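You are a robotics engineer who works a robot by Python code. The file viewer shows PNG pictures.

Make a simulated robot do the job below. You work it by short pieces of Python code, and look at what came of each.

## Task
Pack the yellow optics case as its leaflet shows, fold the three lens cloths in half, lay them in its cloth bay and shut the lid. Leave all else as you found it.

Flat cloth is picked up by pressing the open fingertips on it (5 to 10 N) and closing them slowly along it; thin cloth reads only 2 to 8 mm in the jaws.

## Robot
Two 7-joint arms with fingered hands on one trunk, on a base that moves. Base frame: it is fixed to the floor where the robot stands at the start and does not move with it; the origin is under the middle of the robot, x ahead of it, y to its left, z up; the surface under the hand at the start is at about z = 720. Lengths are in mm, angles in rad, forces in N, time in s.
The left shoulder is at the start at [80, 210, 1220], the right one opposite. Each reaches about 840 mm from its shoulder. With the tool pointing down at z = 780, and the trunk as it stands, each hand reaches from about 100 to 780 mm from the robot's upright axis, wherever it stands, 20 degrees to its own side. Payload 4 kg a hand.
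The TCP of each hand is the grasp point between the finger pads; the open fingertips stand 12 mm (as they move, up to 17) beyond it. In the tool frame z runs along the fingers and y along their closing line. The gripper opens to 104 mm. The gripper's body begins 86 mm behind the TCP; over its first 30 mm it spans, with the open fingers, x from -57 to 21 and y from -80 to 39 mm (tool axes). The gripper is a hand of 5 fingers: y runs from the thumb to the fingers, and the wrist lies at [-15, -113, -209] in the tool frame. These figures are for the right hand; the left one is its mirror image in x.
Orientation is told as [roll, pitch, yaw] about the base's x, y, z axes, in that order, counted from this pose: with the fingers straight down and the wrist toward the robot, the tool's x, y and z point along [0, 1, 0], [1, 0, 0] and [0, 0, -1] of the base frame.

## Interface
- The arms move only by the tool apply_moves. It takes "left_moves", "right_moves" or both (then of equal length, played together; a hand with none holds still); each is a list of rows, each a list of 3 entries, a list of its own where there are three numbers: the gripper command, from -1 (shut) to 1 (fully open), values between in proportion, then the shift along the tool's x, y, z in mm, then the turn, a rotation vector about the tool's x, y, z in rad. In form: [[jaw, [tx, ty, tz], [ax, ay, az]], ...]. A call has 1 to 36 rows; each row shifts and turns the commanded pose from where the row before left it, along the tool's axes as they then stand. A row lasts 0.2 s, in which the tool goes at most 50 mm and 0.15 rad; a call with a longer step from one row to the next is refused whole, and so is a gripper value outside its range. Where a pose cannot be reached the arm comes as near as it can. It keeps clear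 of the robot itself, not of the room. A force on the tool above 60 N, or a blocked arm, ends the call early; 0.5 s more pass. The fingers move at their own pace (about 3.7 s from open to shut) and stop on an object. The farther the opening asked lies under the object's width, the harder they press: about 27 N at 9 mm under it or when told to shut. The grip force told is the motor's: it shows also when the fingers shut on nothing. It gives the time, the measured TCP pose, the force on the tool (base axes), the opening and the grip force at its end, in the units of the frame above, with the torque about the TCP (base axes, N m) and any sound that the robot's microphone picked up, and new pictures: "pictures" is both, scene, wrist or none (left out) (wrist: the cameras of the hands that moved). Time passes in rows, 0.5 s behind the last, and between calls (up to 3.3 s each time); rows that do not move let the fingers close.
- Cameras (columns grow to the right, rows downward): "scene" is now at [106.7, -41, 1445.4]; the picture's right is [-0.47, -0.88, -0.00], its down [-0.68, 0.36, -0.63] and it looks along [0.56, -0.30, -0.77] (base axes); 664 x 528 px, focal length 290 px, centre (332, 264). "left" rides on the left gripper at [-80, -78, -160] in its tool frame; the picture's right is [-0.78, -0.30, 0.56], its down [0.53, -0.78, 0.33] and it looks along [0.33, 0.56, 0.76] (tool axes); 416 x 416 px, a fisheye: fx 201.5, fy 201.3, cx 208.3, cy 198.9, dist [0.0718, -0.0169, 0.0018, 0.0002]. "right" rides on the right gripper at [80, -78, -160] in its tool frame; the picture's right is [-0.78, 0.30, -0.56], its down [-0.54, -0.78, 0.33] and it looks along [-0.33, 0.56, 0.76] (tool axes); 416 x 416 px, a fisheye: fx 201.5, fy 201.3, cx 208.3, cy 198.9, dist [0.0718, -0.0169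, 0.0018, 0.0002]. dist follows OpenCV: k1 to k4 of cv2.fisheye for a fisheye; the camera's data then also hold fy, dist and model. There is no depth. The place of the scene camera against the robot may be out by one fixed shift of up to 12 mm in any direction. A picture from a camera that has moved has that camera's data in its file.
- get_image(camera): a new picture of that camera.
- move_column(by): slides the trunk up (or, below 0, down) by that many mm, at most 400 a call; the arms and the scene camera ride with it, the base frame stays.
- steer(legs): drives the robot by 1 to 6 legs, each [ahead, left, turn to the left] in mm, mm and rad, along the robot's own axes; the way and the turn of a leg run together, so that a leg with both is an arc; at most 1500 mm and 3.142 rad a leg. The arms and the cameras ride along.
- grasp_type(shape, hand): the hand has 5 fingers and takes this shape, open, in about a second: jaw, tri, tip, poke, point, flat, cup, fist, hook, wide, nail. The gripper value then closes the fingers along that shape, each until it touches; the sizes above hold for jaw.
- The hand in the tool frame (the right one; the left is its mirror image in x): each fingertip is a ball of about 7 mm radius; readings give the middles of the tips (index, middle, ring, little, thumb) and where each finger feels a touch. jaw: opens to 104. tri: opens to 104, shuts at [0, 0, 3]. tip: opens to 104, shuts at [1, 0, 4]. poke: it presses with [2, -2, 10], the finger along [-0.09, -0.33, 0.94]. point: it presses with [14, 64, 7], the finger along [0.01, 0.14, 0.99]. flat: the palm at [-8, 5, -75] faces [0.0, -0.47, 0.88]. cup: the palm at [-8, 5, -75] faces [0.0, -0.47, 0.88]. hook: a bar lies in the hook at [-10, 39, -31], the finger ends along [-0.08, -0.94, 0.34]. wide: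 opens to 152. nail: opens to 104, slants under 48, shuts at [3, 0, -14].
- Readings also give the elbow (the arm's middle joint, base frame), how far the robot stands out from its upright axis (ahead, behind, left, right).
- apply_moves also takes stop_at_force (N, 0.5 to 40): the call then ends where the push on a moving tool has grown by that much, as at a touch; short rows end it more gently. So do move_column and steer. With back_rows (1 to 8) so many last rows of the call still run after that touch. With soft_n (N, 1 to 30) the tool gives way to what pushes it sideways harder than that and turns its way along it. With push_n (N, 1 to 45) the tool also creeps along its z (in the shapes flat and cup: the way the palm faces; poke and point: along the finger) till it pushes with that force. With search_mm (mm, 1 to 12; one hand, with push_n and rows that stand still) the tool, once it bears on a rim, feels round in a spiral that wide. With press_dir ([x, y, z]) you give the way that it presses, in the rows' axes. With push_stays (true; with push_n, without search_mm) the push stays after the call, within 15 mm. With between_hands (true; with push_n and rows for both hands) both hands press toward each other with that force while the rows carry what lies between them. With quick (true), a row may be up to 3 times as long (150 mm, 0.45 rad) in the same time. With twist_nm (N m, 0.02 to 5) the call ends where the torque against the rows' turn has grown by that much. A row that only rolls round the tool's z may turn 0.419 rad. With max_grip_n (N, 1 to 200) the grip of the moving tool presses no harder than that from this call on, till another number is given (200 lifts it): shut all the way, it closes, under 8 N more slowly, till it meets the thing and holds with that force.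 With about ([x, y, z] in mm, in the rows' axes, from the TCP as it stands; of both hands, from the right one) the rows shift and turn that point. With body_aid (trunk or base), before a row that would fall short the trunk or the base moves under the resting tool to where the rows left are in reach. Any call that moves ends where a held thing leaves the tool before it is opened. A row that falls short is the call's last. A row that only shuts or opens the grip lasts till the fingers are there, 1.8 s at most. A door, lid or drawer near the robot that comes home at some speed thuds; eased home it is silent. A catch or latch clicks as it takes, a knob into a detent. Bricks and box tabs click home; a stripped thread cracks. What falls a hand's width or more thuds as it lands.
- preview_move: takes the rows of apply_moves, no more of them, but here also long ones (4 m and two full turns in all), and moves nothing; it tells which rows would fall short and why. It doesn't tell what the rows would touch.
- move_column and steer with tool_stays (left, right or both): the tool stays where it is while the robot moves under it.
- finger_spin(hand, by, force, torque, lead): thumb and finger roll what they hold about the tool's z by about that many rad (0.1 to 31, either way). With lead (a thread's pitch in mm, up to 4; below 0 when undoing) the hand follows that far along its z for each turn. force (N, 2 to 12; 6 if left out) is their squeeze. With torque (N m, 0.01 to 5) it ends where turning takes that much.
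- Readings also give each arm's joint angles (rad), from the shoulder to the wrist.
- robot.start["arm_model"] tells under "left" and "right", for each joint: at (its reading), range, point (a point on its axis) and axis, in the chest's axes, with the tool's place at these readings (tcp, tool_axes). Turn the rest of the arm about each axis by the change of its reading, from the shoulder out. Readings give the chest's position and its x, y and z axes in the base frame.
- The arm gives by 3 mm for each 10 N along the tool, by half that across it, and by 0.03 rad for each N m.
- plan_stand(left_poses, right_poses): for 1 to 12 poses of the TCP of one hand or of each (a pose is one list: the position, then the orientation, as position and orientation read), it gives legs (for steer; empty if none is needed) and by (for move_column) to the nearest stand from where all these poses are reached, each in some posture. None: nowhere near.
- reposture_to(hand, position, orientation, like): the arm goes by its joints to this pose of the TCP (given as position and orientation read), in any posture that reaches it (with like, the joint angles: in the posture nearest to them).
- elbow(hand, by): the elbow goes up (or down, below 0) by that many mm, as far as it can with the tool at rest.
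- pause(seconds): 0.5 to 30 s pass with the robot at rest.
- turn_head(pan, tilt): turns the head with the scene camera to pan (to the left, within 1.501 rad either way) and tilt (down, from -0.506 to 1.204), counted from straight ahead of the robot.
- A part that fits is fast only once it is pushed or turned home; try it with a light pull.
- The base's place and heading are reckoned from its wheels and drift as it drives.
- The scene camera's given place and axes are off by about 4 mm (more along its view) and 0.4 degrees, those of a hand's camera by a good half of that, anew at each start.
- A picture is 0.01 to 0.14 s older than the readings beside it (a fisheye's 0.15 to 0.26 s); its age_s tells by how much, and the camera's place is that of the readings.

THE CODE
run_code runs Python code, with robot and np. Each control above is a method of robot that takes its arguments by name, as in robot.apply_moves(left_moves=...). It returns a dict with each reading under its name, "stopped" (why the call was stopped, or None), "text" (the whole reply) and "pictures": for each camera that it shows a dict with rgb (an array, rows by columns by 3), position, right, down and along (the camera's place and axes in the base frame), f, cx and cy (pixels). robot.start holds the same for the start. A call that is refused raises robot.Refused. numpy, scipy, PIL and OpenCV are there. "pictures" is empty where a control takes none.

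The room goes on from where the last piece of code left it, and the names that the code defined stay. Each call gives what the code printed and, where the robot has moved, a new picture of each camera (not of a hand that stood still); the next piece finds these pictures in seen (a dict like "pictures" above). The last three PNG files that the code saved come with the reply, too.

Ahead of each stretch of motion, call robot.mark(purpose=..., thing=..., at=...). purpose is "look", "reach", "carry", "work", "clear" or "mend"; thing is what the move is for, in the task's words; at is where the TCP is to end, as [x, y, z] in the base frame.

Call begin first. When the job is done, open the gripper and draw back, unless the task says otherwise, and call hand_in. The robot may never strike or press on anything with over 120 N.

Request:
begin()

```text
The code runs in /workdir/runs/start0.
time: 0.0
left_position: [361.4, -29.0, 858.3]
left_orientation: [-0.002, 0.002, 0.0]
left_ft_force: [0.0, 0.0, 0.0]
left_moment: [0.0, 0.0, 0.0]
left_grip_width: 103.7
left_finger_force: 0.1
left_shape: jaw
left_fingertips: [[-5.7, 57.9, 2.7], [10.8, 59.0, 4.3], [28.6, 60.3, 0.2], [42.8, 57.5, -19.1], [-0.1, -59.3, 1.6]]
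left_joint angles: [-0.721, 0.126, -0.223, 1.899, -0.482, -1.604, 0.831]
left_elbow: [97.0, 201.0, 920.0]
right_position: [278.7, -378.0, 941.8]
right_orientation: [0.002, 0.002, 0.0]
right_ft_force: [0.0, 0.0, 0.0]
right_moment: [0.0, 0.0, 0.0]
right_grip_width: 103.7
right_finger_force: 0.0
right_shape: jaw
right_fingertips: [[6.7, 57.9, 2.9], [-11.0, 59.1, 4.1], [-28.0, 59.2, 0.4], [-42.7, 57.1, -19.1], [-0.3, -59.8, 2.1]]
right_joint angles: [0.885, 0.105, 0.265, 2.288, 0.621, -2.011, -0.771]
right_elbow: [92.0, -216.0, 919.0]
trunk travel left (down, up): [-595.0, 245.0]
robot x, y, heading: [0.7, 1.1, -0.002]
stands out: [440.0, 270.0, 300.0, 440.0]
chest position: [1.6, -1.0, 1219.5]
chest axes: [[1.0, 0.0, -0.0013], [0.0, 1.0, 0.0008], [0.0013, -0.0008, 1.0]]
head pan, tilt: [-0.489, 0.885]
at 0 s; pictures: scene, right, left
```

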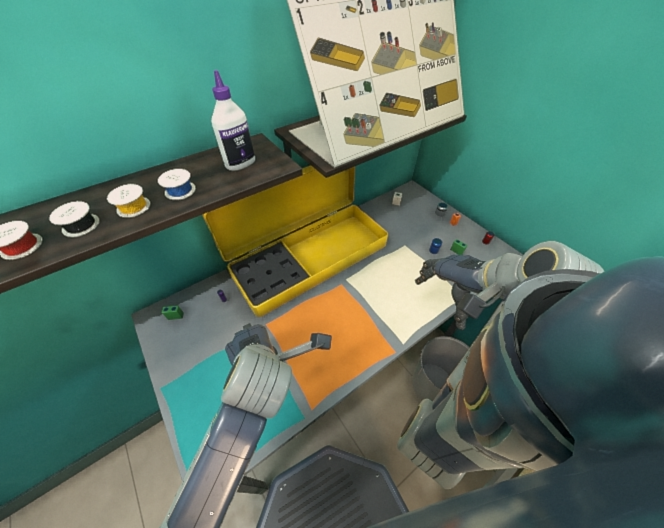

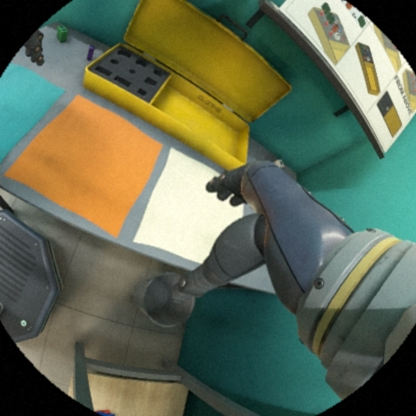

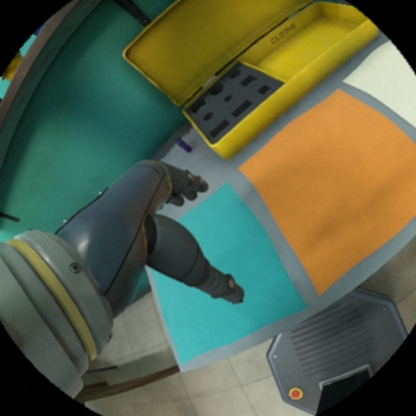

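```python
import numpy as np, cv2
from PIL import Image
print(robot.start.keys())
P=robot.start['pictures']
for k,v in P.items():
    print(k,{a:(b if a!='rgb' else b.shape) for a,b in v.items()})
def crop(p,box,s,name):
    im=p['rgb'] if isinstance(p,dict) else p
    x0,y0,x1,y1=box
    c=im[y0:y1,x0:x1]
    c=cv2.resize(c,None,fx=s,fy=s,interpolation=cv2.INTER_CUBIC)
    Image.fromarray(c).save(name)
crop(P['scene'],(270,0,490,180),5,'a.png')
crop(P['scene'],(140,160,540,420),3,'b.png')
print(robot.start['arm_model'])
```

```text
dict_keys(['stopped', 'text', 'time', 'left_position', 'left_orientation', 'left_ft_force', 'left_moment', 'left_grip_width', 'left_finger_force', 'left_shape', 'left_fingertips', 'left_joint angles', 'left_elbow', 'right_position', 'right_orientation', 'right_ft_force', 'right_moment', 'right_grip_width', 'right_finger_force', 'right_shape', 'right_fingertips', 'right_joint angles', 'right_elbow', 'trunk travel left (down, up)', 'robot x, y, heading', 'stands out', 'chest position', 'chest axes', 'head pan, tilt', 'pictures', 'arm_model'])
scene {'position': array([ 106.7,  -41. , 1445.4]), 'right': array([-4.695e-01, -8.829e-01, -1.000e-04]), 'down': array([-0.6837,  0.3636, -0.6327]), 'along': array([ 0.5587, -0.297 , -0.7744]), 'f': 289.9, 'cx': 332.0, 'cy': 264.0, 'age_s': 0.042, 'rgb': (528, 664, 3)}
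right {'position': array([ 200.9, -297.2, 1101.6]), 'right': array([ 0.2974, -0.777 ,  0.5549]), 'down': array([-0.777 , -0.5347, -0.3324]), 'along': array([ 0.5549, -0.3323, -0.7627]), 'f': 201.5, 'cx': 208.3, 'cy': 198.9, 'fy': 201.3, 'dist': array([ 0.0718, -0.0169,  0.0018,  0.0002]), 'model': 'fisheye', 'age_s': 0.202, 'rgb': (416, 416, 3)}
left {'position': array([ 283.1, -108.7, 1018.8]), 'right': array([-0.2959, -0.7775, -0.555 ]), 'down': array([-0.7776,  0.5335, -0.3328]), 'along': array([ 0.5549,  0.333 , -0.7624]), 'f': 201.5, 'cx': 208.3, 'cy': 198.9, 'fy': 201.3, 'dist': array([ 0.0718, -0.0169,  0.0018,  0.0002]), 'model': 'fisheye', 'age_s': 0.214, 'rgb': (416, 416, 3)}
{'left': {'at': [-0.72134, 0.12566, -0.22305, 1.89857, -0.48206, -1.60413, 0.8299], 'range': [[-1.8675, 1.8675], [-1.15192, 2.16421], [-2.56563, 2.56563], [0.03491, 2.56563], [-2.86234, 2.86234], [-2.00713, 2.00713], [-3.00197, 3.00197]], 'point': [[78.3, 211.0, 70.0], [78.4, 211.0, 0.0], [87.0, 203.5, -89.2], [95.4, 202.0, -300.0], [139.7, 138.2, -240.1], [245.5, -11.8, -151.1], [287.7, -12.0, -207.0]], 'axis': [[-0.0013, 0.0008, 1.0], [-0.6604, -0.7509, -0.0003], [-0.0953, 0.0835, 0.9919], [-0.8088, -0.5874, -0.0283], [-0.5187, 0.7353, -0.4363], [-0.5882, -0.6772, -0.442], [-0.6028, 0.0029, 0.7979]], 'slides': [False, False, False, False, False, False, False], 'tcp': [359.2, -27.6, -360.2], 'tool_axes': [[-0.0007, 1.0, -0.0042], [1.0, 0.0008, 0.0013], [0.0013, -0.0042, -1.0]]}, 'right': {'at': [0.88418, 0.10489, 0.26546, 2.28795, 0.62134, -2.01062, -0.77213], 'range': [[-1.8675, 1.8675], [-1.15192, 2.16421], [-2.56563, 2.56563], [0.03491, 2.56563], [-2.86234, 2.86234], [-2.00713, 2.00713], [-3.00197, 3.00197]], 'point': [[78.3, -209.0, 70.4], [78.4, -209.0, 0.4], [84.5, -216.4, -89.1], [90.6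, -215.4, -300.0], [109.3, -262.8, -216.2], [162.6, -391.5, -67.2], [204.8, -391.5, -123.0]], 'axis': [[0.0013, -0.0008, -1.0], [-0.7734, -0.6339, -0.0005], [0.0676, -0.0817, -0.9944], [-0.9117, -0.4099, -0.0283], [0.261, -0.631, 0.7305], [-0.5566, -0.7167, -0.4202], [0.6025, 0.0, -0.7981]], 'slides': [False, False, False, False, False, False, False], 'tcp': [276.2, -376.5, -276.3], 'tool_axes': [[-0.0004, 1.0, -0.0003], [1.0, 0.0004, 0.0009], [0.0009, -0.0003, -1.0]]}}
at 0 s; pictures: a.png, b.png
```

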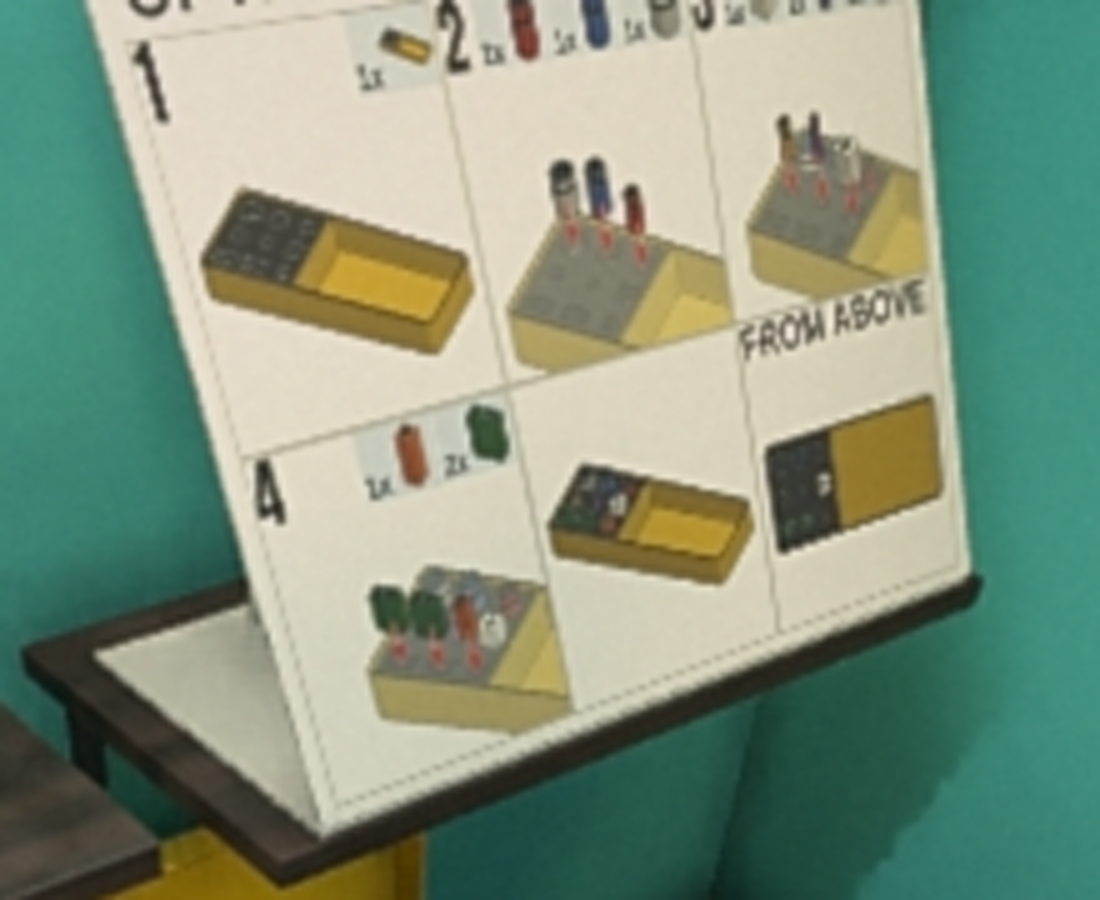

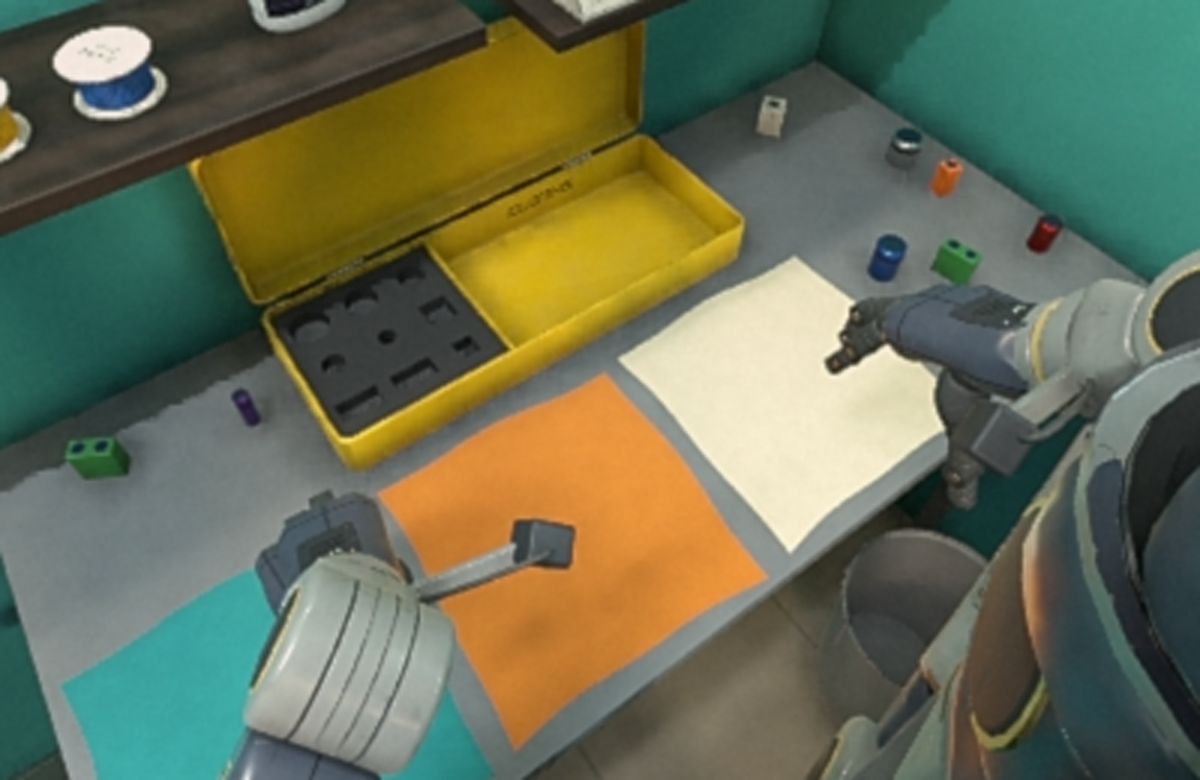

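```python
robot.mark(purpose="look", thing="leaflet", at=[278.7,-378,941.8])
r=robot.turn_head(pan=-0.55,tilt=0.62)
S1=r['pictures']['scene']
print({a:b for a,b in S1.items() if a!='rgb'})
Image.fromarray(S1['rgb']).save('a.png')
```

```text
{'position': array([ 115.9,  -52.8, 1469.9]), 'right': array([-0.5236, -0.852 ,  0.    ]), 'down': array([-0.4949,  0.3042, -0.814 ]), 'along': array([ 0.6935, -0.4262, -0.5809]), 'f': 289.9, 'cx': 332.0, 'cy': 264.0, 'age_s': 0.023}
at 1 s; pictures: scene, a.png
```

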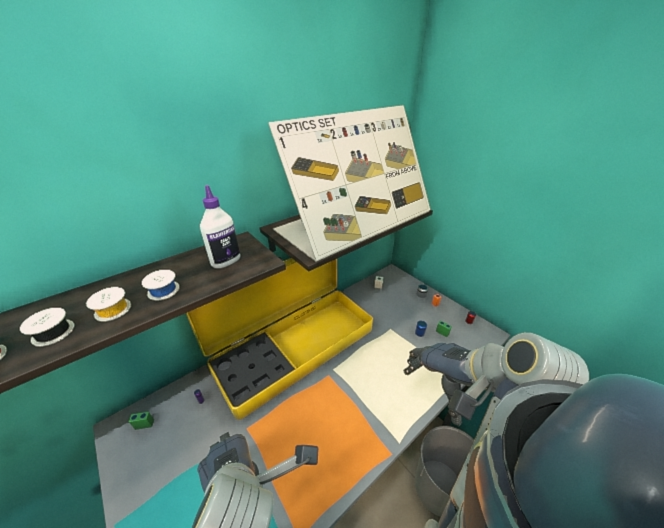

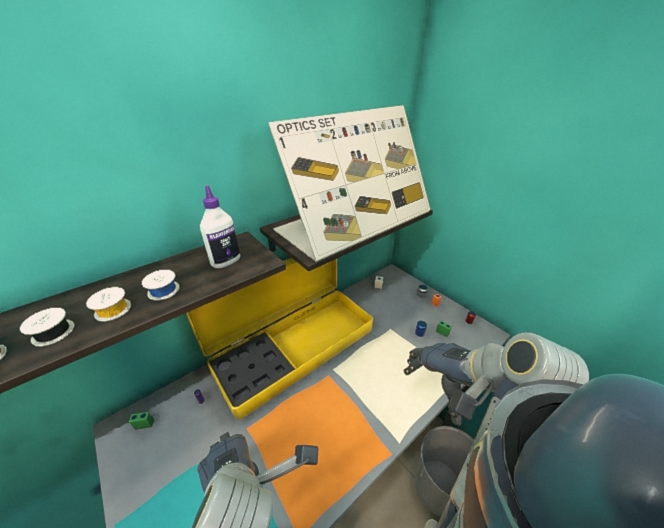

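```python
def avg(cam,n=8):
    ims=[]
    for i in range(n):
        r=robot.get_image(camera=cam)
        p=r['pictures'][cam]
        ims.append(p['rgb'].astype(np.float32))
    q=dict(p); q['rgb']=np.clip(np.mean(ims,0),0,255).round().astype(np.uint8); q['sd']=np.std(ims,0).mean()
    return q
S1=avg('scene'); print(S1['sd'])
crop(S1,(262,98,440,270),6,'a.png')
R0=avg('right'); L0=avg('left')
crop(R0,(250,0,416,166),6,'b.png')
print(robot.get_image(camera='scene')['text'])
```

```text
0.90215266
taken
at 1 s; pictures: a.png, b.png
```

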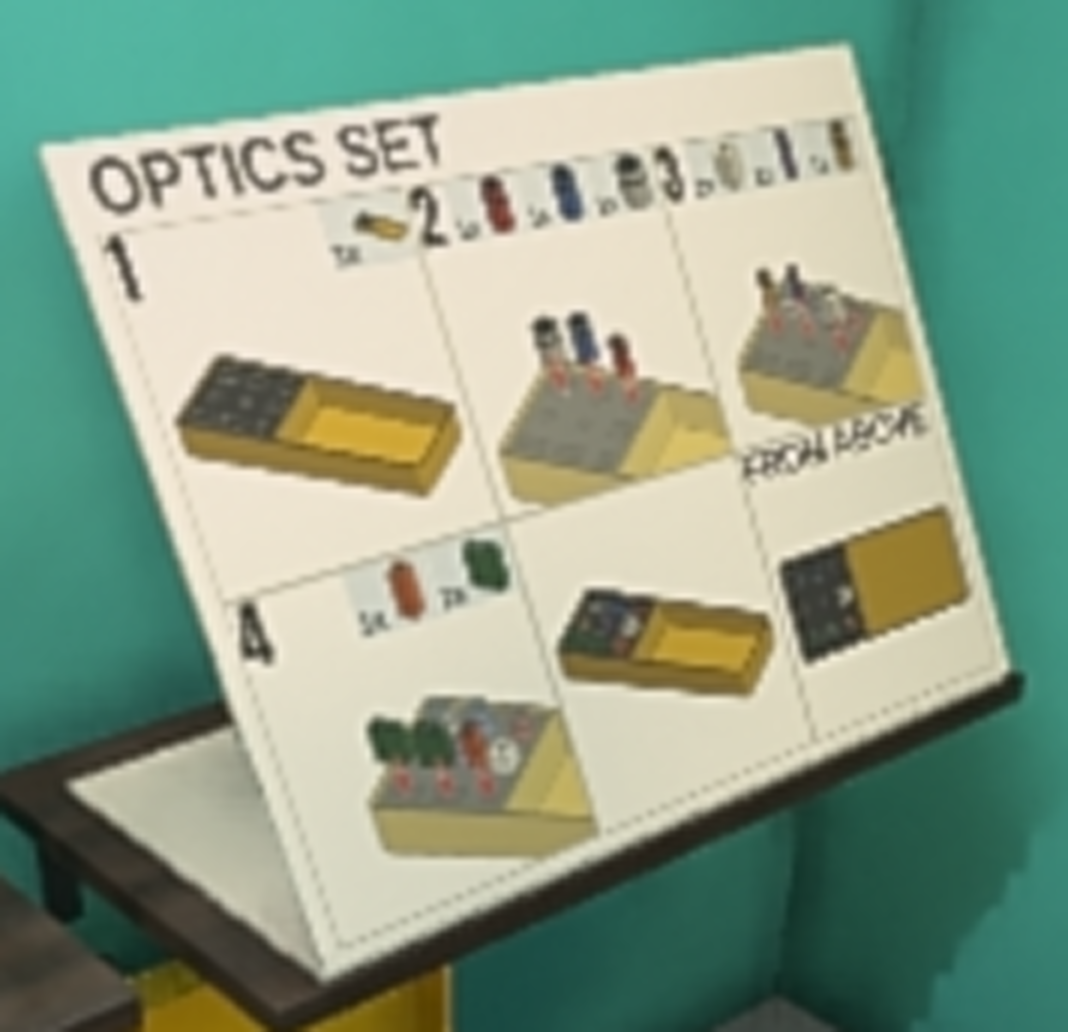

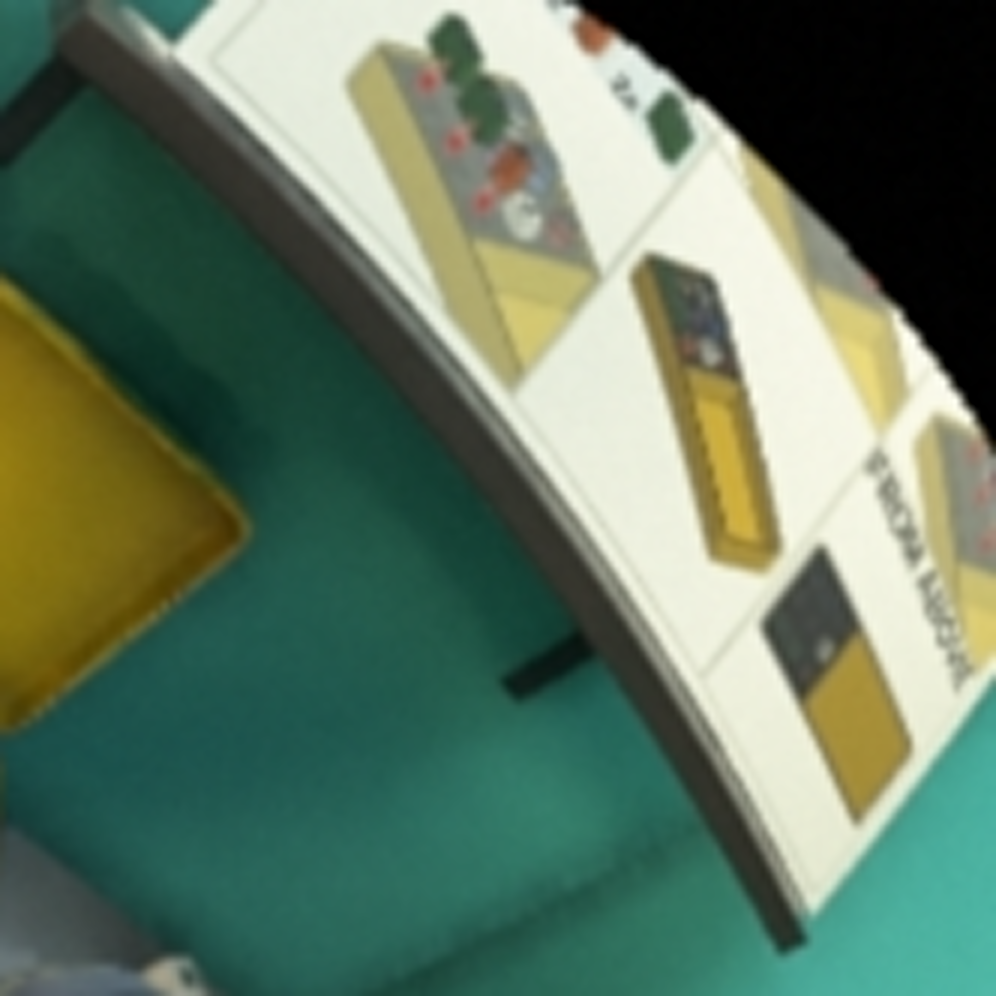

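```python
from scipy.spatial.transform import Rotation as Rot
def proj(p,X):
    X=np.asarray(X,float); d=X-p['position']
    x=d@p['right']; y=d@p['down']; z=d@p['along']
    if p.get('model')=='fisheye':
        r=np.hypot(x,y); th=np.arctan2(r,z); k=p['dist']
        td=th*(1+k[0]*th**2+k[1]*th**4+k[2]*th**6+k[3]*th**8)
        s=td/np.maximum(r,1e-9)
        return np.stack([p['cx']+p['f']*x*s,p['cy']+p['fy']*y*s],-1)
    z=np.where(z>1,z,np.nan)
    return np.stack([p['cx']+p['f']*x/z,p['cy']+p['f']*y/z],-1)
def ray(p,u,v):
    if p.get('model')=='fisheye':
        a=(u-p['cx'])/p['f']; b=(v-p['cy'])/p['fy']; td=np.hypot(a,b); k=p['dist']; th=td
        for i in range(20):
            th-= (th*(1+k[0]*th**2+k[1]*th**4+k[2]*th**6+k[3]*th**8)-td)/(1+3*k[0]*th**2+5*k[1]*th**4+7*k[2]*th**6+9*k[3]*th**8)
        s=np.sin(th)/max(td,1e-9)
        d=p['right']*a*s+p['down']*b*s+p['along']*np.cos(th)
    else:
        d=p['right']*(u-p['cx'])/p['f']+p['down']*(v-p['cy'])/p['f']+p['along']
    return d/np.linalg.norm(d)
def onz(p,u,v,z):
    d=ray(p,u,v); t=(z-p['position'][2])/d[2]; return p['position']+t*d
def tri(obs):
    A=np.zeros((3,3)); b=np.zeros(3)
    for p,u,v in obs:
        d=ray(p,u,v); M=np.eye(3)-np.outer(d,d); A+=M; b+=M@p['position']
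    X=np.linalg.solve(A,b)
    return X,[np.round(proj(p,X)-[u,v],1) for p,u,v in obs]
def ortho(p,xr,yr,z,s=1.0,name=None,grid=50):
    # up = +x, left = +y
    xs=np.arange(xr[1],xr[0],-1/s); ys=np.arange(yr[1],yr[0],-1/s)
    Y,X=np.meshgrid(ys,xs)
    uv=proj(p,np.stack([X,Y,np.full_like(X,z)],-1)).astype(np.float32)
    im=cv2.remap(p['rgb'],uv[...,0],uv[...,1],cv2.INTER_CUBIC)
    if grid:
        ov=im.copy()
        for x in range(int(np.ceil(xr[0]/grid))*grid,int(xr[1])+1,grid):
            r=int(round((xr[1]-x)*s)); cv2.line(ov,(0,r),(im.shape[1],r),(255,255,255),1)
        for y in range(int(np.ceil(yr[0]/grid))*grid,int(yr[1])+1,grid):
            c=int(round((yr[1]-y)*s)); cv2.line(ov,(c,0),(c,im.shape[0]),(255,255,255),1)
        im=cv2.addWeighted(im,0.75,ov,0.25,0)
        for x in range(int(np.ceil(xr[0]/grid))*grid,int(xr[1])+1,grid):
            r=int(round((xr[1]-x)*s)); cv2.putText(im,str(x),(2,r-2),0,0.4,(255,0,255),1)
        for y in range(int(np.ceil(yr[0]/grid))*grid,int(yr[1])+1,grid):
            c=int(round((yr[1]-y)*s)); cv2.putText(im,str(y),(c+2,12),0,0.4,(255,0,255),1)
    if name: Image.fromarray(im).save(name)
    return im
S0=P['scene']
ortho(S0,(150,800),(-900,250),720,1.2,'a.png')
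ortho(L0,(150,800),(-900,250),720,1.2,'b.png')
ortho(R0,(150,800),(-900,250),720,1.2,'c.png')
```

```text
at 1 s; pictures: a.png, b.png, c.png
```

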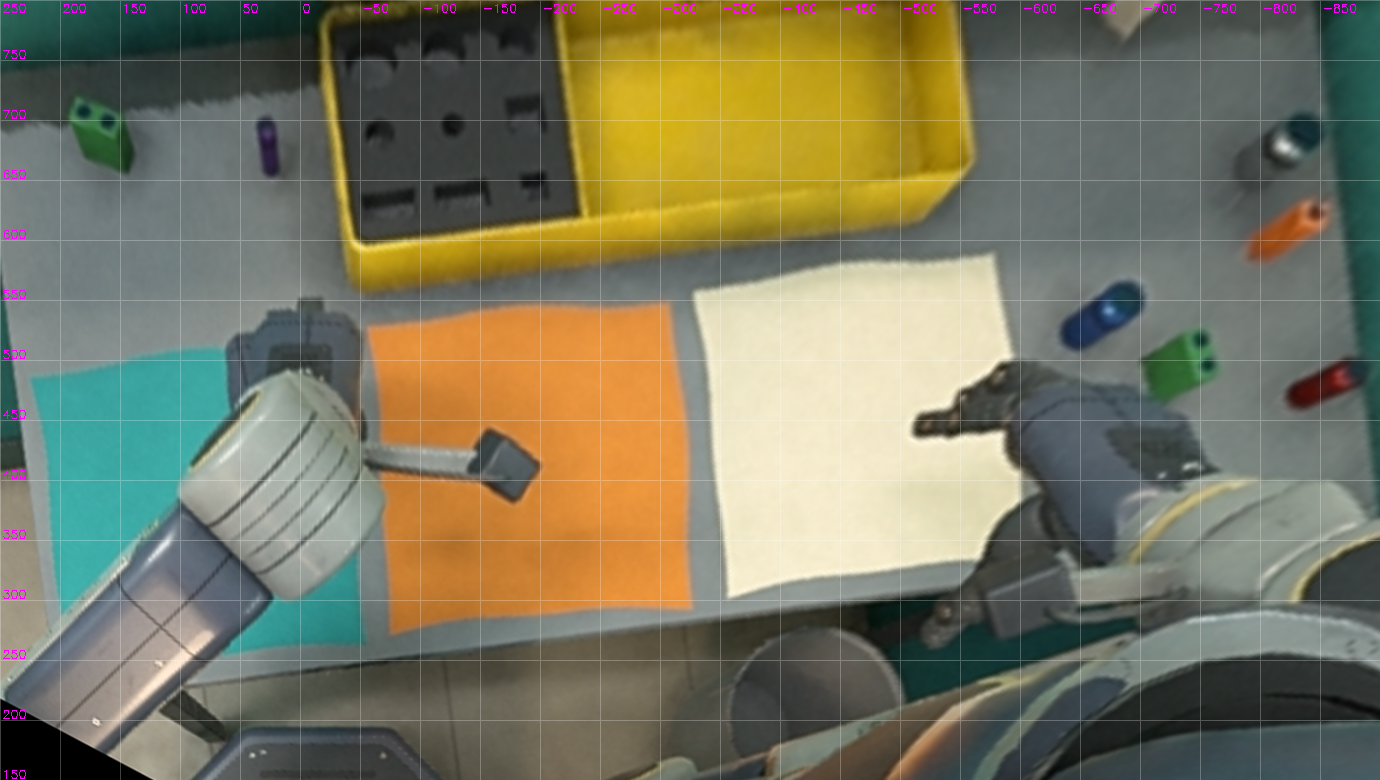

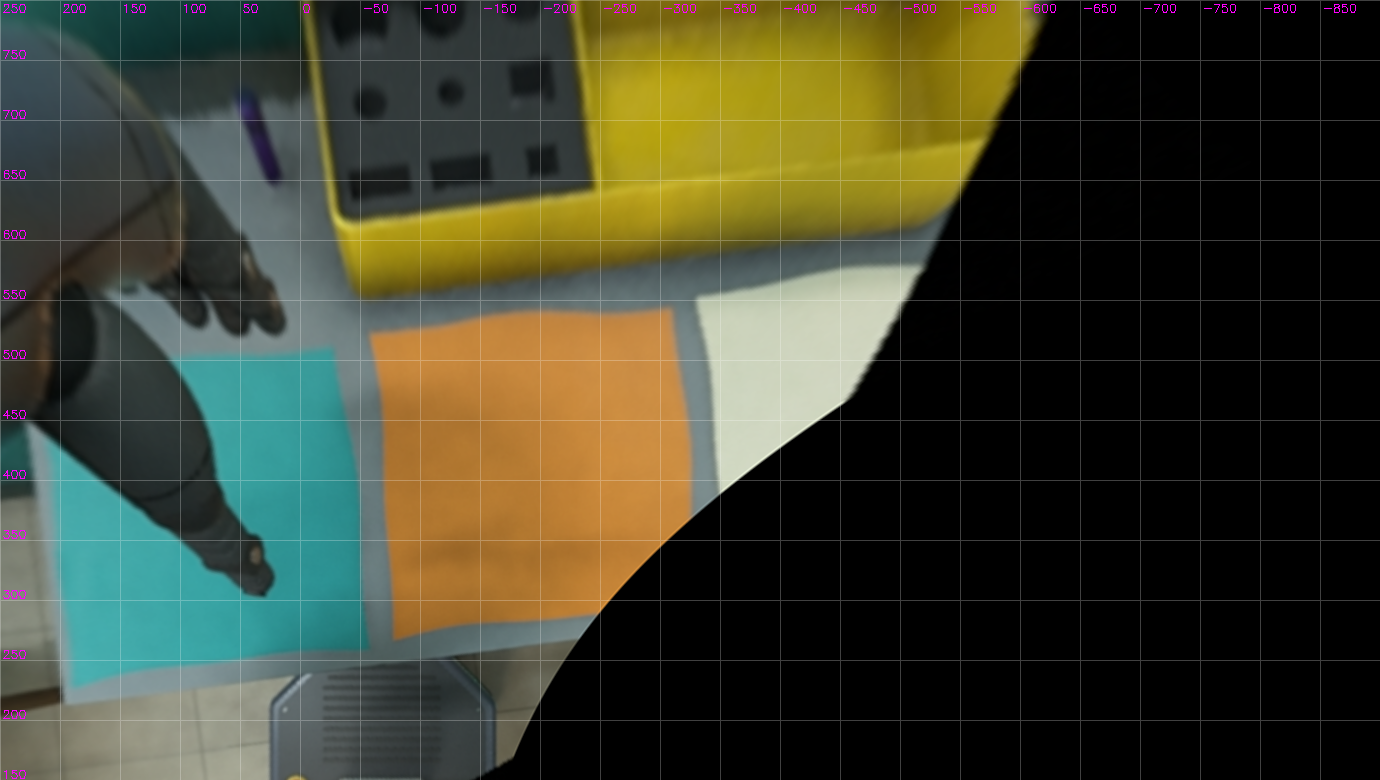

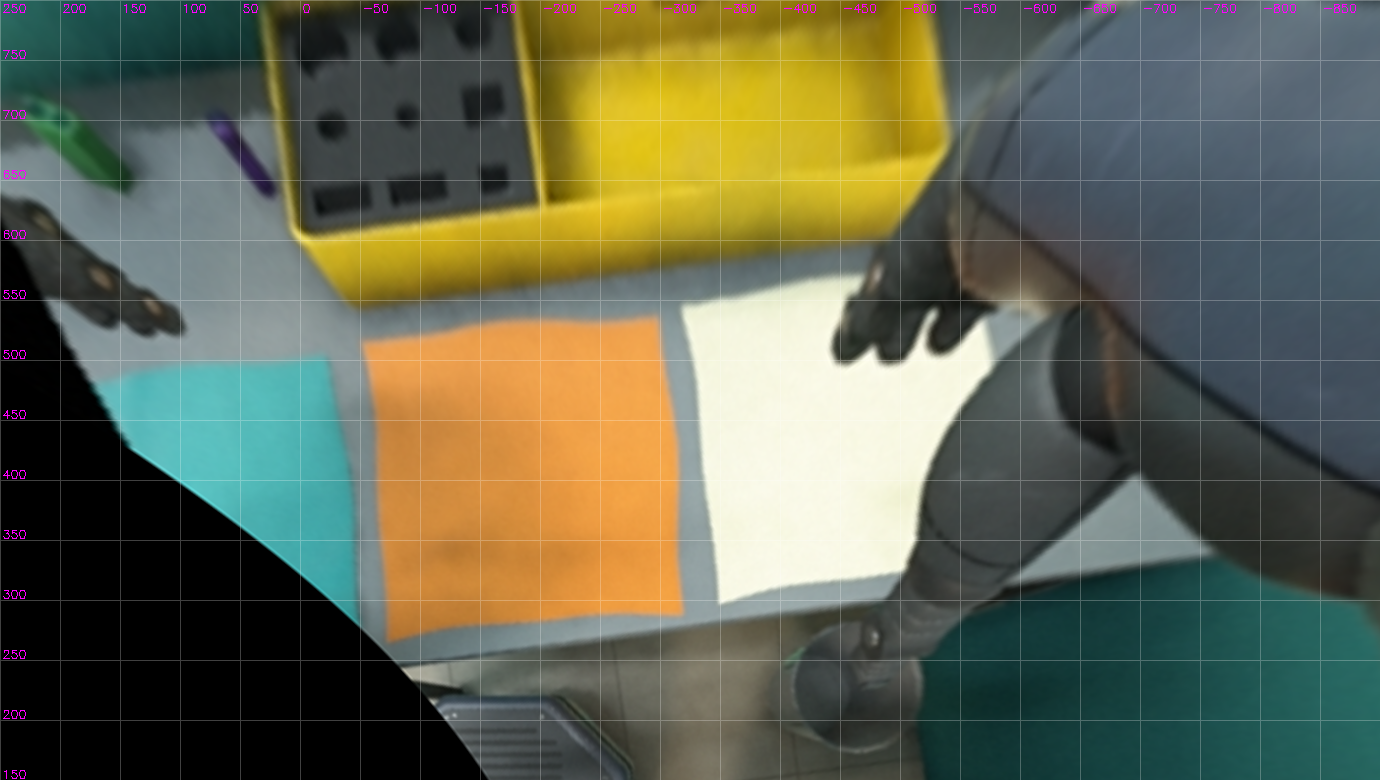

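```python
def cropg(p,box,s,name,step=20):
    im=p['rgb'] if isinstance(p,dict) else p
    x0,y0,x1,y1=box
    c=cv2.resize(im[y0:y1,x0:x1],None,fx=s,fy=s,interpolation=cv2.INTER_CUBIC)
    c=np.ascontiguousarray(c)
    for x in range((x0//step+1)*step,x1,step):
        X=int((x-x0+0.5)*s); cv2.line(c,(X,0),(X,8),(255,0,255),1); cv2.putText(c,str(x),(X+2,18),0,0.4,(255,0,255),1)
        for y in range((y0//step+1)*step,y1,step):
            cv2.circle(c,(X,int((y-y0+0.5)*s)),1,(255,0,255),-1)
    for y in range((y0//step+1)*step,y1,step):
        Y=int((y-y0+0.5)*s); cv2.line(c,(0,Y),(8,Y),(255,0,255),1); cv2.putText(c,str(y),(10,Y+4),0,0.4,(255,0,255),1)
    if name: Image.fromarray(c).save(name)
    return c
cropg(L0,(0,0,416,240),3,'a.png')
cropg(R0,(0,0,416,240),3,'b.png')
cropg(S0,(180,100,480,330),4,'c.png')
```

```text
at 1 s; pictures: a.png, b.png, c.png
```

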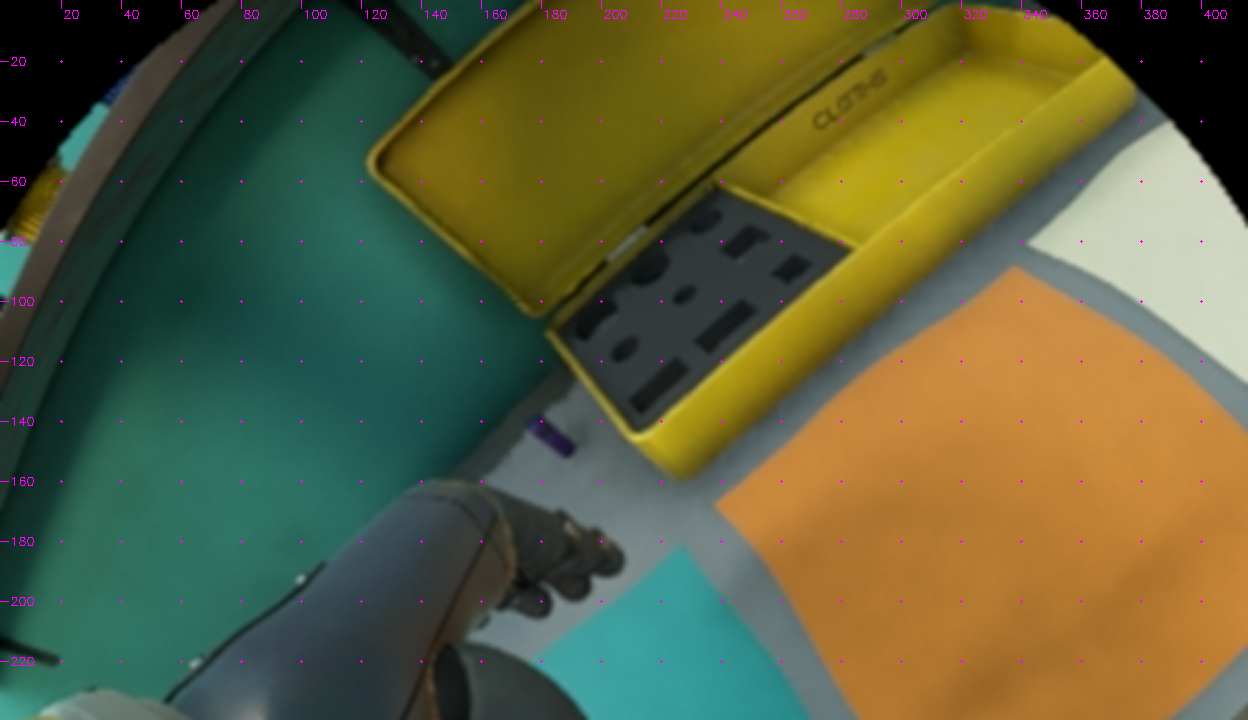

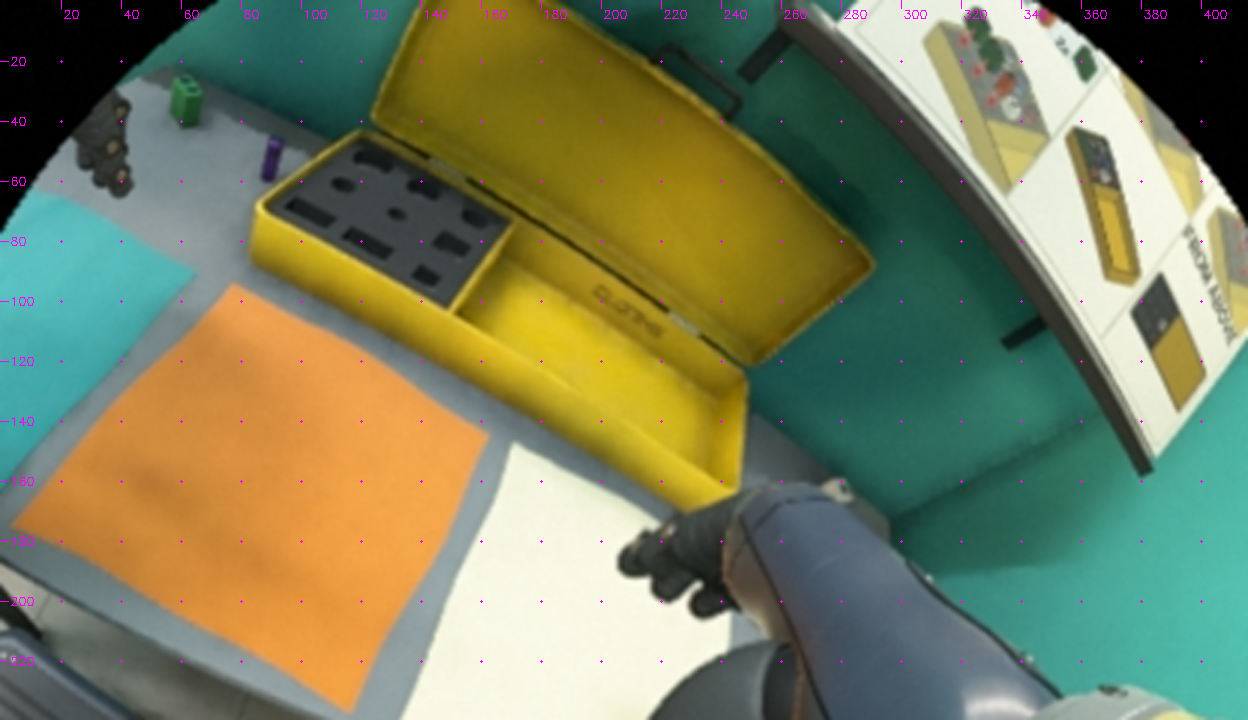

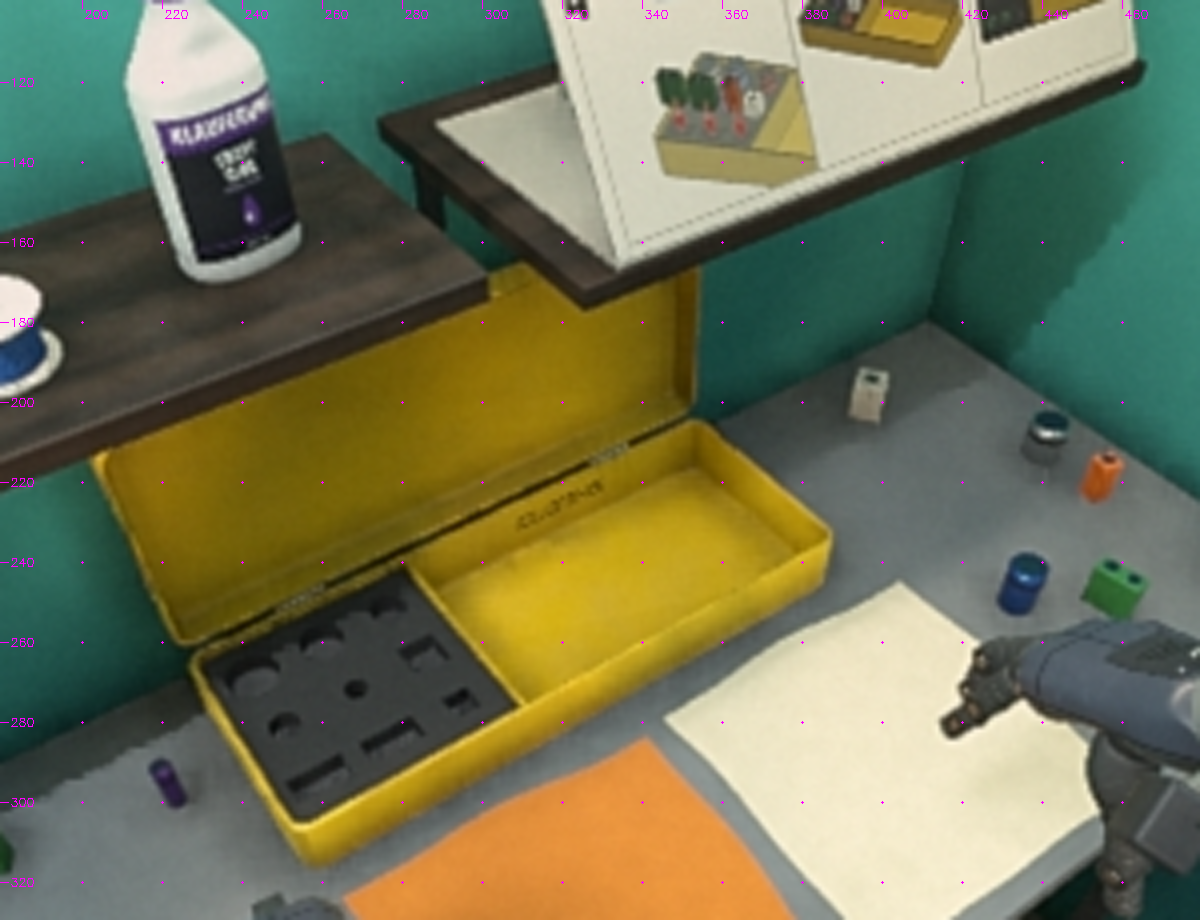

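```python
np.set_printoptions(precision=1,suppress=True,linewidth=160)
def px(X,Y,x0,y0,s): return (x0+X/s-0.5,y0+Y/s-0.5)
l=lambda X,Y:(L0,)+px(X,Y,0,0,3)
rr=lambda X,Y:(R0,)+px(X,Y,0,0,3)
s=lambda X,Y:(S0,)+px(X,Y,180,100,4)
pts={
'orange far-left':[l(714,505),rr(233,283),s(344,902)],
'orange far-right':[l(1014,266),rr(490,435),s(648,739)],
'white far-left':[l(1027,244),rr(512,442),s(664,718)],
'divider front top':[l(858,248),rr(451,312),s(523,707)],
'divider back top':[l(716,182),rr(515,222),s(405,560)],
'case front-left top':[l(638,436),rr(259,205),s(303,826)],
'case back-left top':[l(548,333),rr(361,131),s(193,660)],
'case back-right top':[rr(747,372),s(700,421)],
'lid top-left':[l(369,163),s(94,458)],
'lid bottom-left':[l(535,315),rr(373,117),s(182,642)],
'lid bottom-right':[rr(755,365),s(695,408)],
'hole mid':[l(684,295),rr(397,214),s(356,689)],
'hole midleft':[l(625,349),rr(343,185),s(284,725)],
'leaflet shelf FR':[rr(1150,472),s(1143,78)],
'leaflet shelf FL':[rr(778,22),s(587,306)],
'leaflet BR':[rr(1155,457),s(1137,58)],
'purple top':[l(534,423),rr(276,141),s(161,767)],
}
for k,o in pts.items(): print(k,*tri(o))
```

```text
orange far-left [516.2 -55.8 725.8] [array([-1. ,  1.2]), array([ 2. , -1.1]), array([0.8, 1.3])]
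orange far-right [ 533.2 -300.4  731.3] [array([-0.3,  0.3]), array([ 2. , -1.1]), array([0.1, 1.7])]
white far-left [ 541.5 -319.1  732.7] [array([-0.6,  0.2]), array([ 2.6, -1.4]), array([0.2, 2.3])]
divider front top [ 571.2 -218.9  778.8] [array([-0.8,  0.6]), array([ 2., -1.]), array([0.4, 1.6])]
divider back top [ 744.7 -197.1  775.1] [array([-1.4,  1.1]), array([ 3.6, -1.1]), array([0.4, 2.8])]
case front-left top [545.4 -47.9 784.3] [array([-0.9,  0.5]), array([ 2.5, -1.2]), array([0.4, 2.2])]
case back-left top [722.5 -19.2 775.5] [array([-0.7,  0.2]), array([ 3.2, -1.1]), array([-0.1,  3.1])]
case back-right top [ 777.6 -481.2  785.2] [array([2.6, 0.2]), array([-1.5,  1.9])]
lid top-left [752.1 -18.4 961.2] [array([-0.4,  0.7]), array([ 0.6, -0.4])]
lid bottom-left [734.1 -18.9 788.2] [array([-0.8,  1. ]), array([ 2.8, -1. ]), array([0.3, 2.3])]
lid bottom-right [ 790.8 -484.2  790.3] [array([2.2, 0.2]), array([-1.3,  1.6])]
hole mid [ 645.5 -119.3  772.7] [array([-1.,  1.]), array([ 2.8, -1.2]), array([0.5, 2.1])]
hole midleft [640.2 -63.4 770.9] [array([-1.2,  1.2]), array([ 2.9, -1.2]), array([0.7, 2.1])]
leaflet shelf FR [ 653.2 -739.3 1080.3] [array([1.3, 1.3]), array([-2.1,  0.5])]
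leaflet shelf FL [ 591.4 -279.3 1076.1] [array([4.7, 0.2]), array([-2.2,  2.8])]
leaflet BR [ 661.4 -734.9 1090.8] [array([1.7, 1.7]), array([-2.6,  0.7])]
purple top [650.3  24.5 764.8] [array([-0.9,  0.9]), array([ 2.8, -1.2]), array([0.4, 2.3])]
at 1 s; pictures: none, as the robot has not moved
```

```python
def plane(p,pts):
    D=np.array([ray(p,u,v) for u,v in pts]); n=np.linalg.svd(D)[2][-1]; return n,n@p['position']
def line2(pa,pb,ys):
    out=[]
    for y in ys:
        A=np.array([pa[0],pb[0],[0,1,0]]); out.append(np.linalg.solve(A,[pa[1],pb[1],y]))
    return np.array(out)
cropg(L0,(0,0,130,170),7,'a.png',10)
cropg(S0,(0,130,330,310),4,'b.png',20)
```

```text
at 1 s; pictures: a.png, b.png
```

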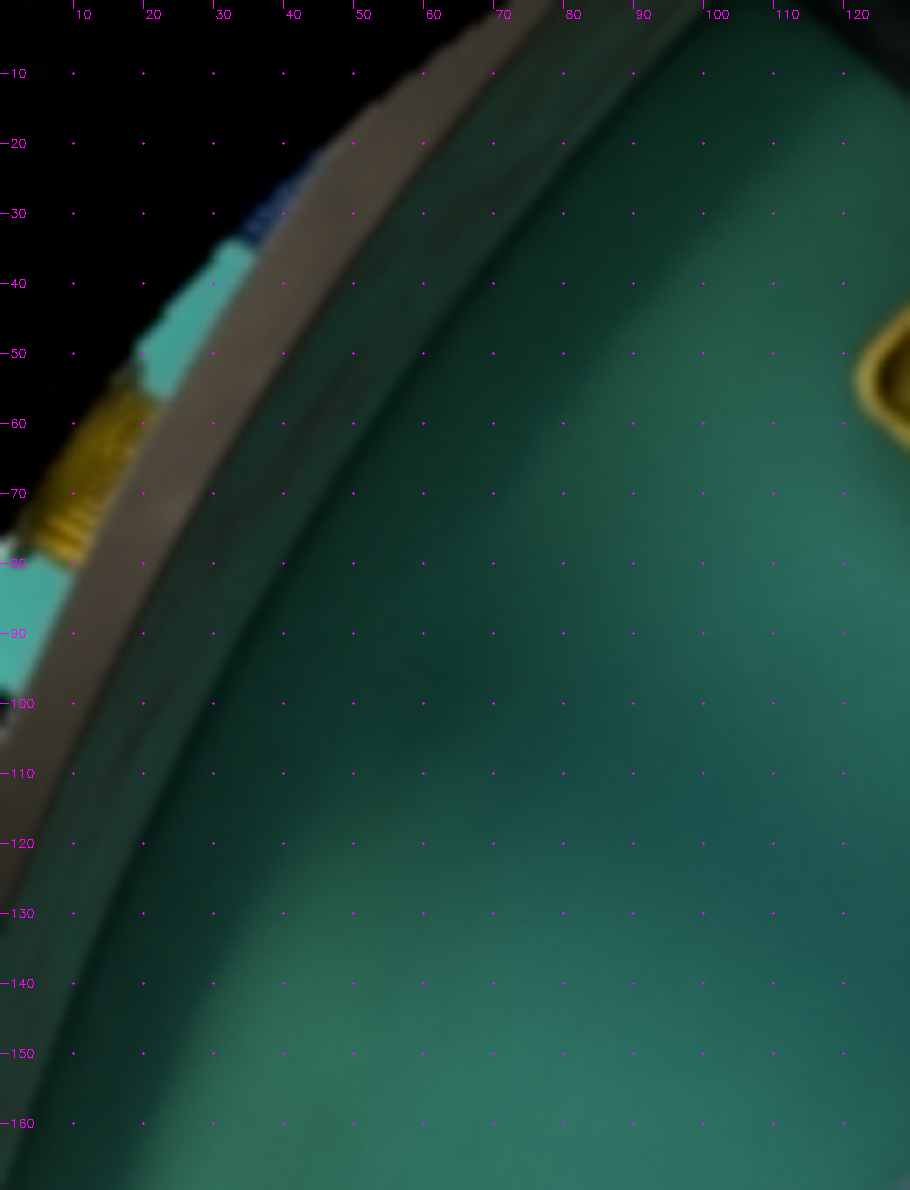

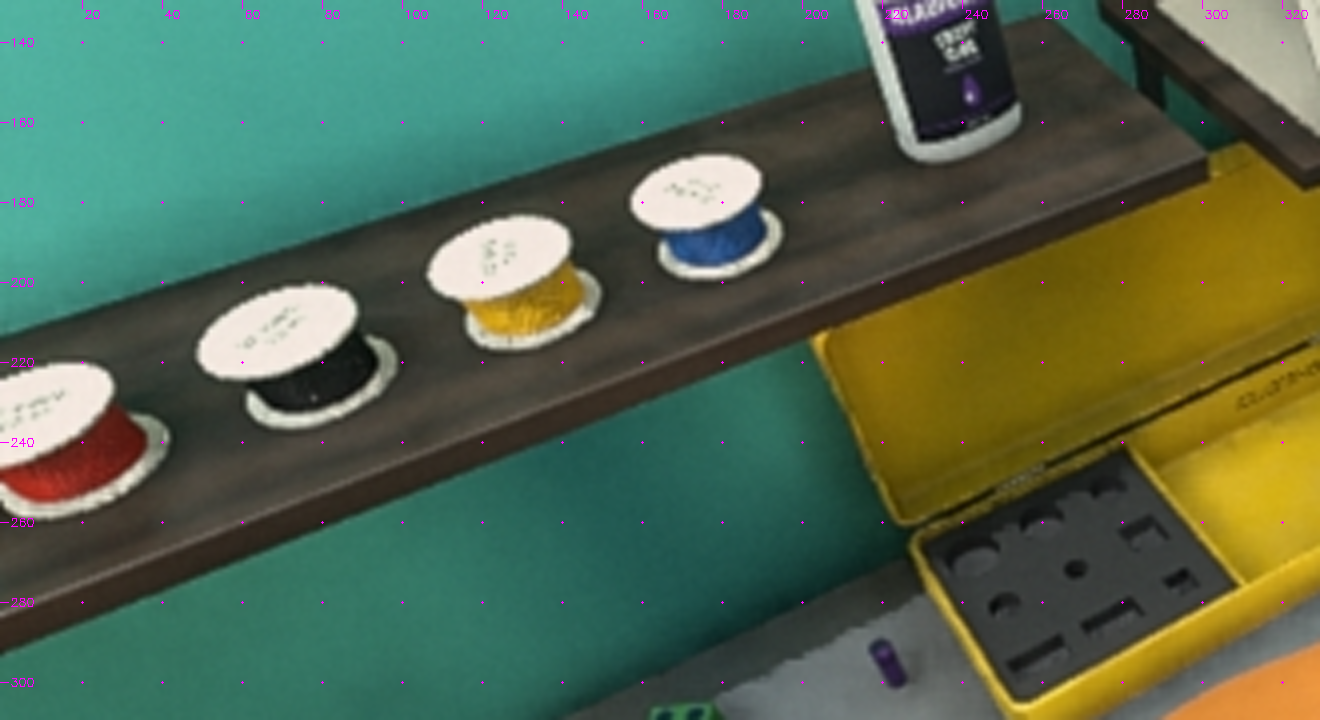

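```python
pa=plane(L0,[px(X,Y,0,0,7) for X,Y in [(552,0),(410,165),(260,390),(140,605),(10,905)]])
pb=plane(S0,[px(X,Y,0,130,4) for X,Y in [(0,655),(600,415),(1208,180)]])
print('shelf lower front',line2(pa,pb,[200,0,-200,-260]))
pa=plane(L0,[px(X,Y,0,0,7) for X,Y in [(252,255),(168,400),(75,570),(15,695)]])
pb=plane(S0,[px(X,Y,0,130,4) for X,Y in [(0,615),(600,386),(1208,157)]])
print('shelf upper front',line2(pa,pb,[200,0,-200]))
pa=plane(L0,[px(X,Y,0,0,7) for X,Y in [(715,0),(560,160),(410,375),(250,625),(100,920),(10,1150)]])
pb=plane(S0,[px(X,Y,0,130,4) for X,Y in [(0,340),(400,215),(860,75)]])
print('shelf back',line2(pa,pb,[200,0,-200]))
print(onz(S0,*px(1208,157,0,130,4),1075))
print('table corner',onz(S0,*px(928,321,180,100,4),720), onz(S0,520,253,720))
cropg(S0,(380,175,530,290),8,'a.png',10)
cropg(S1,(360,255,510,370),8,'b.png',10)
```

```text
shelf lower front [[ 572.1  200.  1076.5]
 [ 596.     0.  1078. ]
 [ 619.9 -200.  1079.5]
 [ 627.  -260.  1079.9]]
shelf upper front [[ 569.8  200.  1093.7]
 [ 594.1    0.  1093.8]
 [ 618.5 -200.  1093.9]]
shelf back [[ 790.3  200.  1078.4]
 [ 814.7    0.  1078.1]
 [ 839.1 -200.  1077.8]]
[ 651.2 -252.6 1075. ]
table corner [ 878.9 -833.   720. ] [ 377.5 -894.9  720. ]
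at 1 s; pictures: a.png, b.png
```

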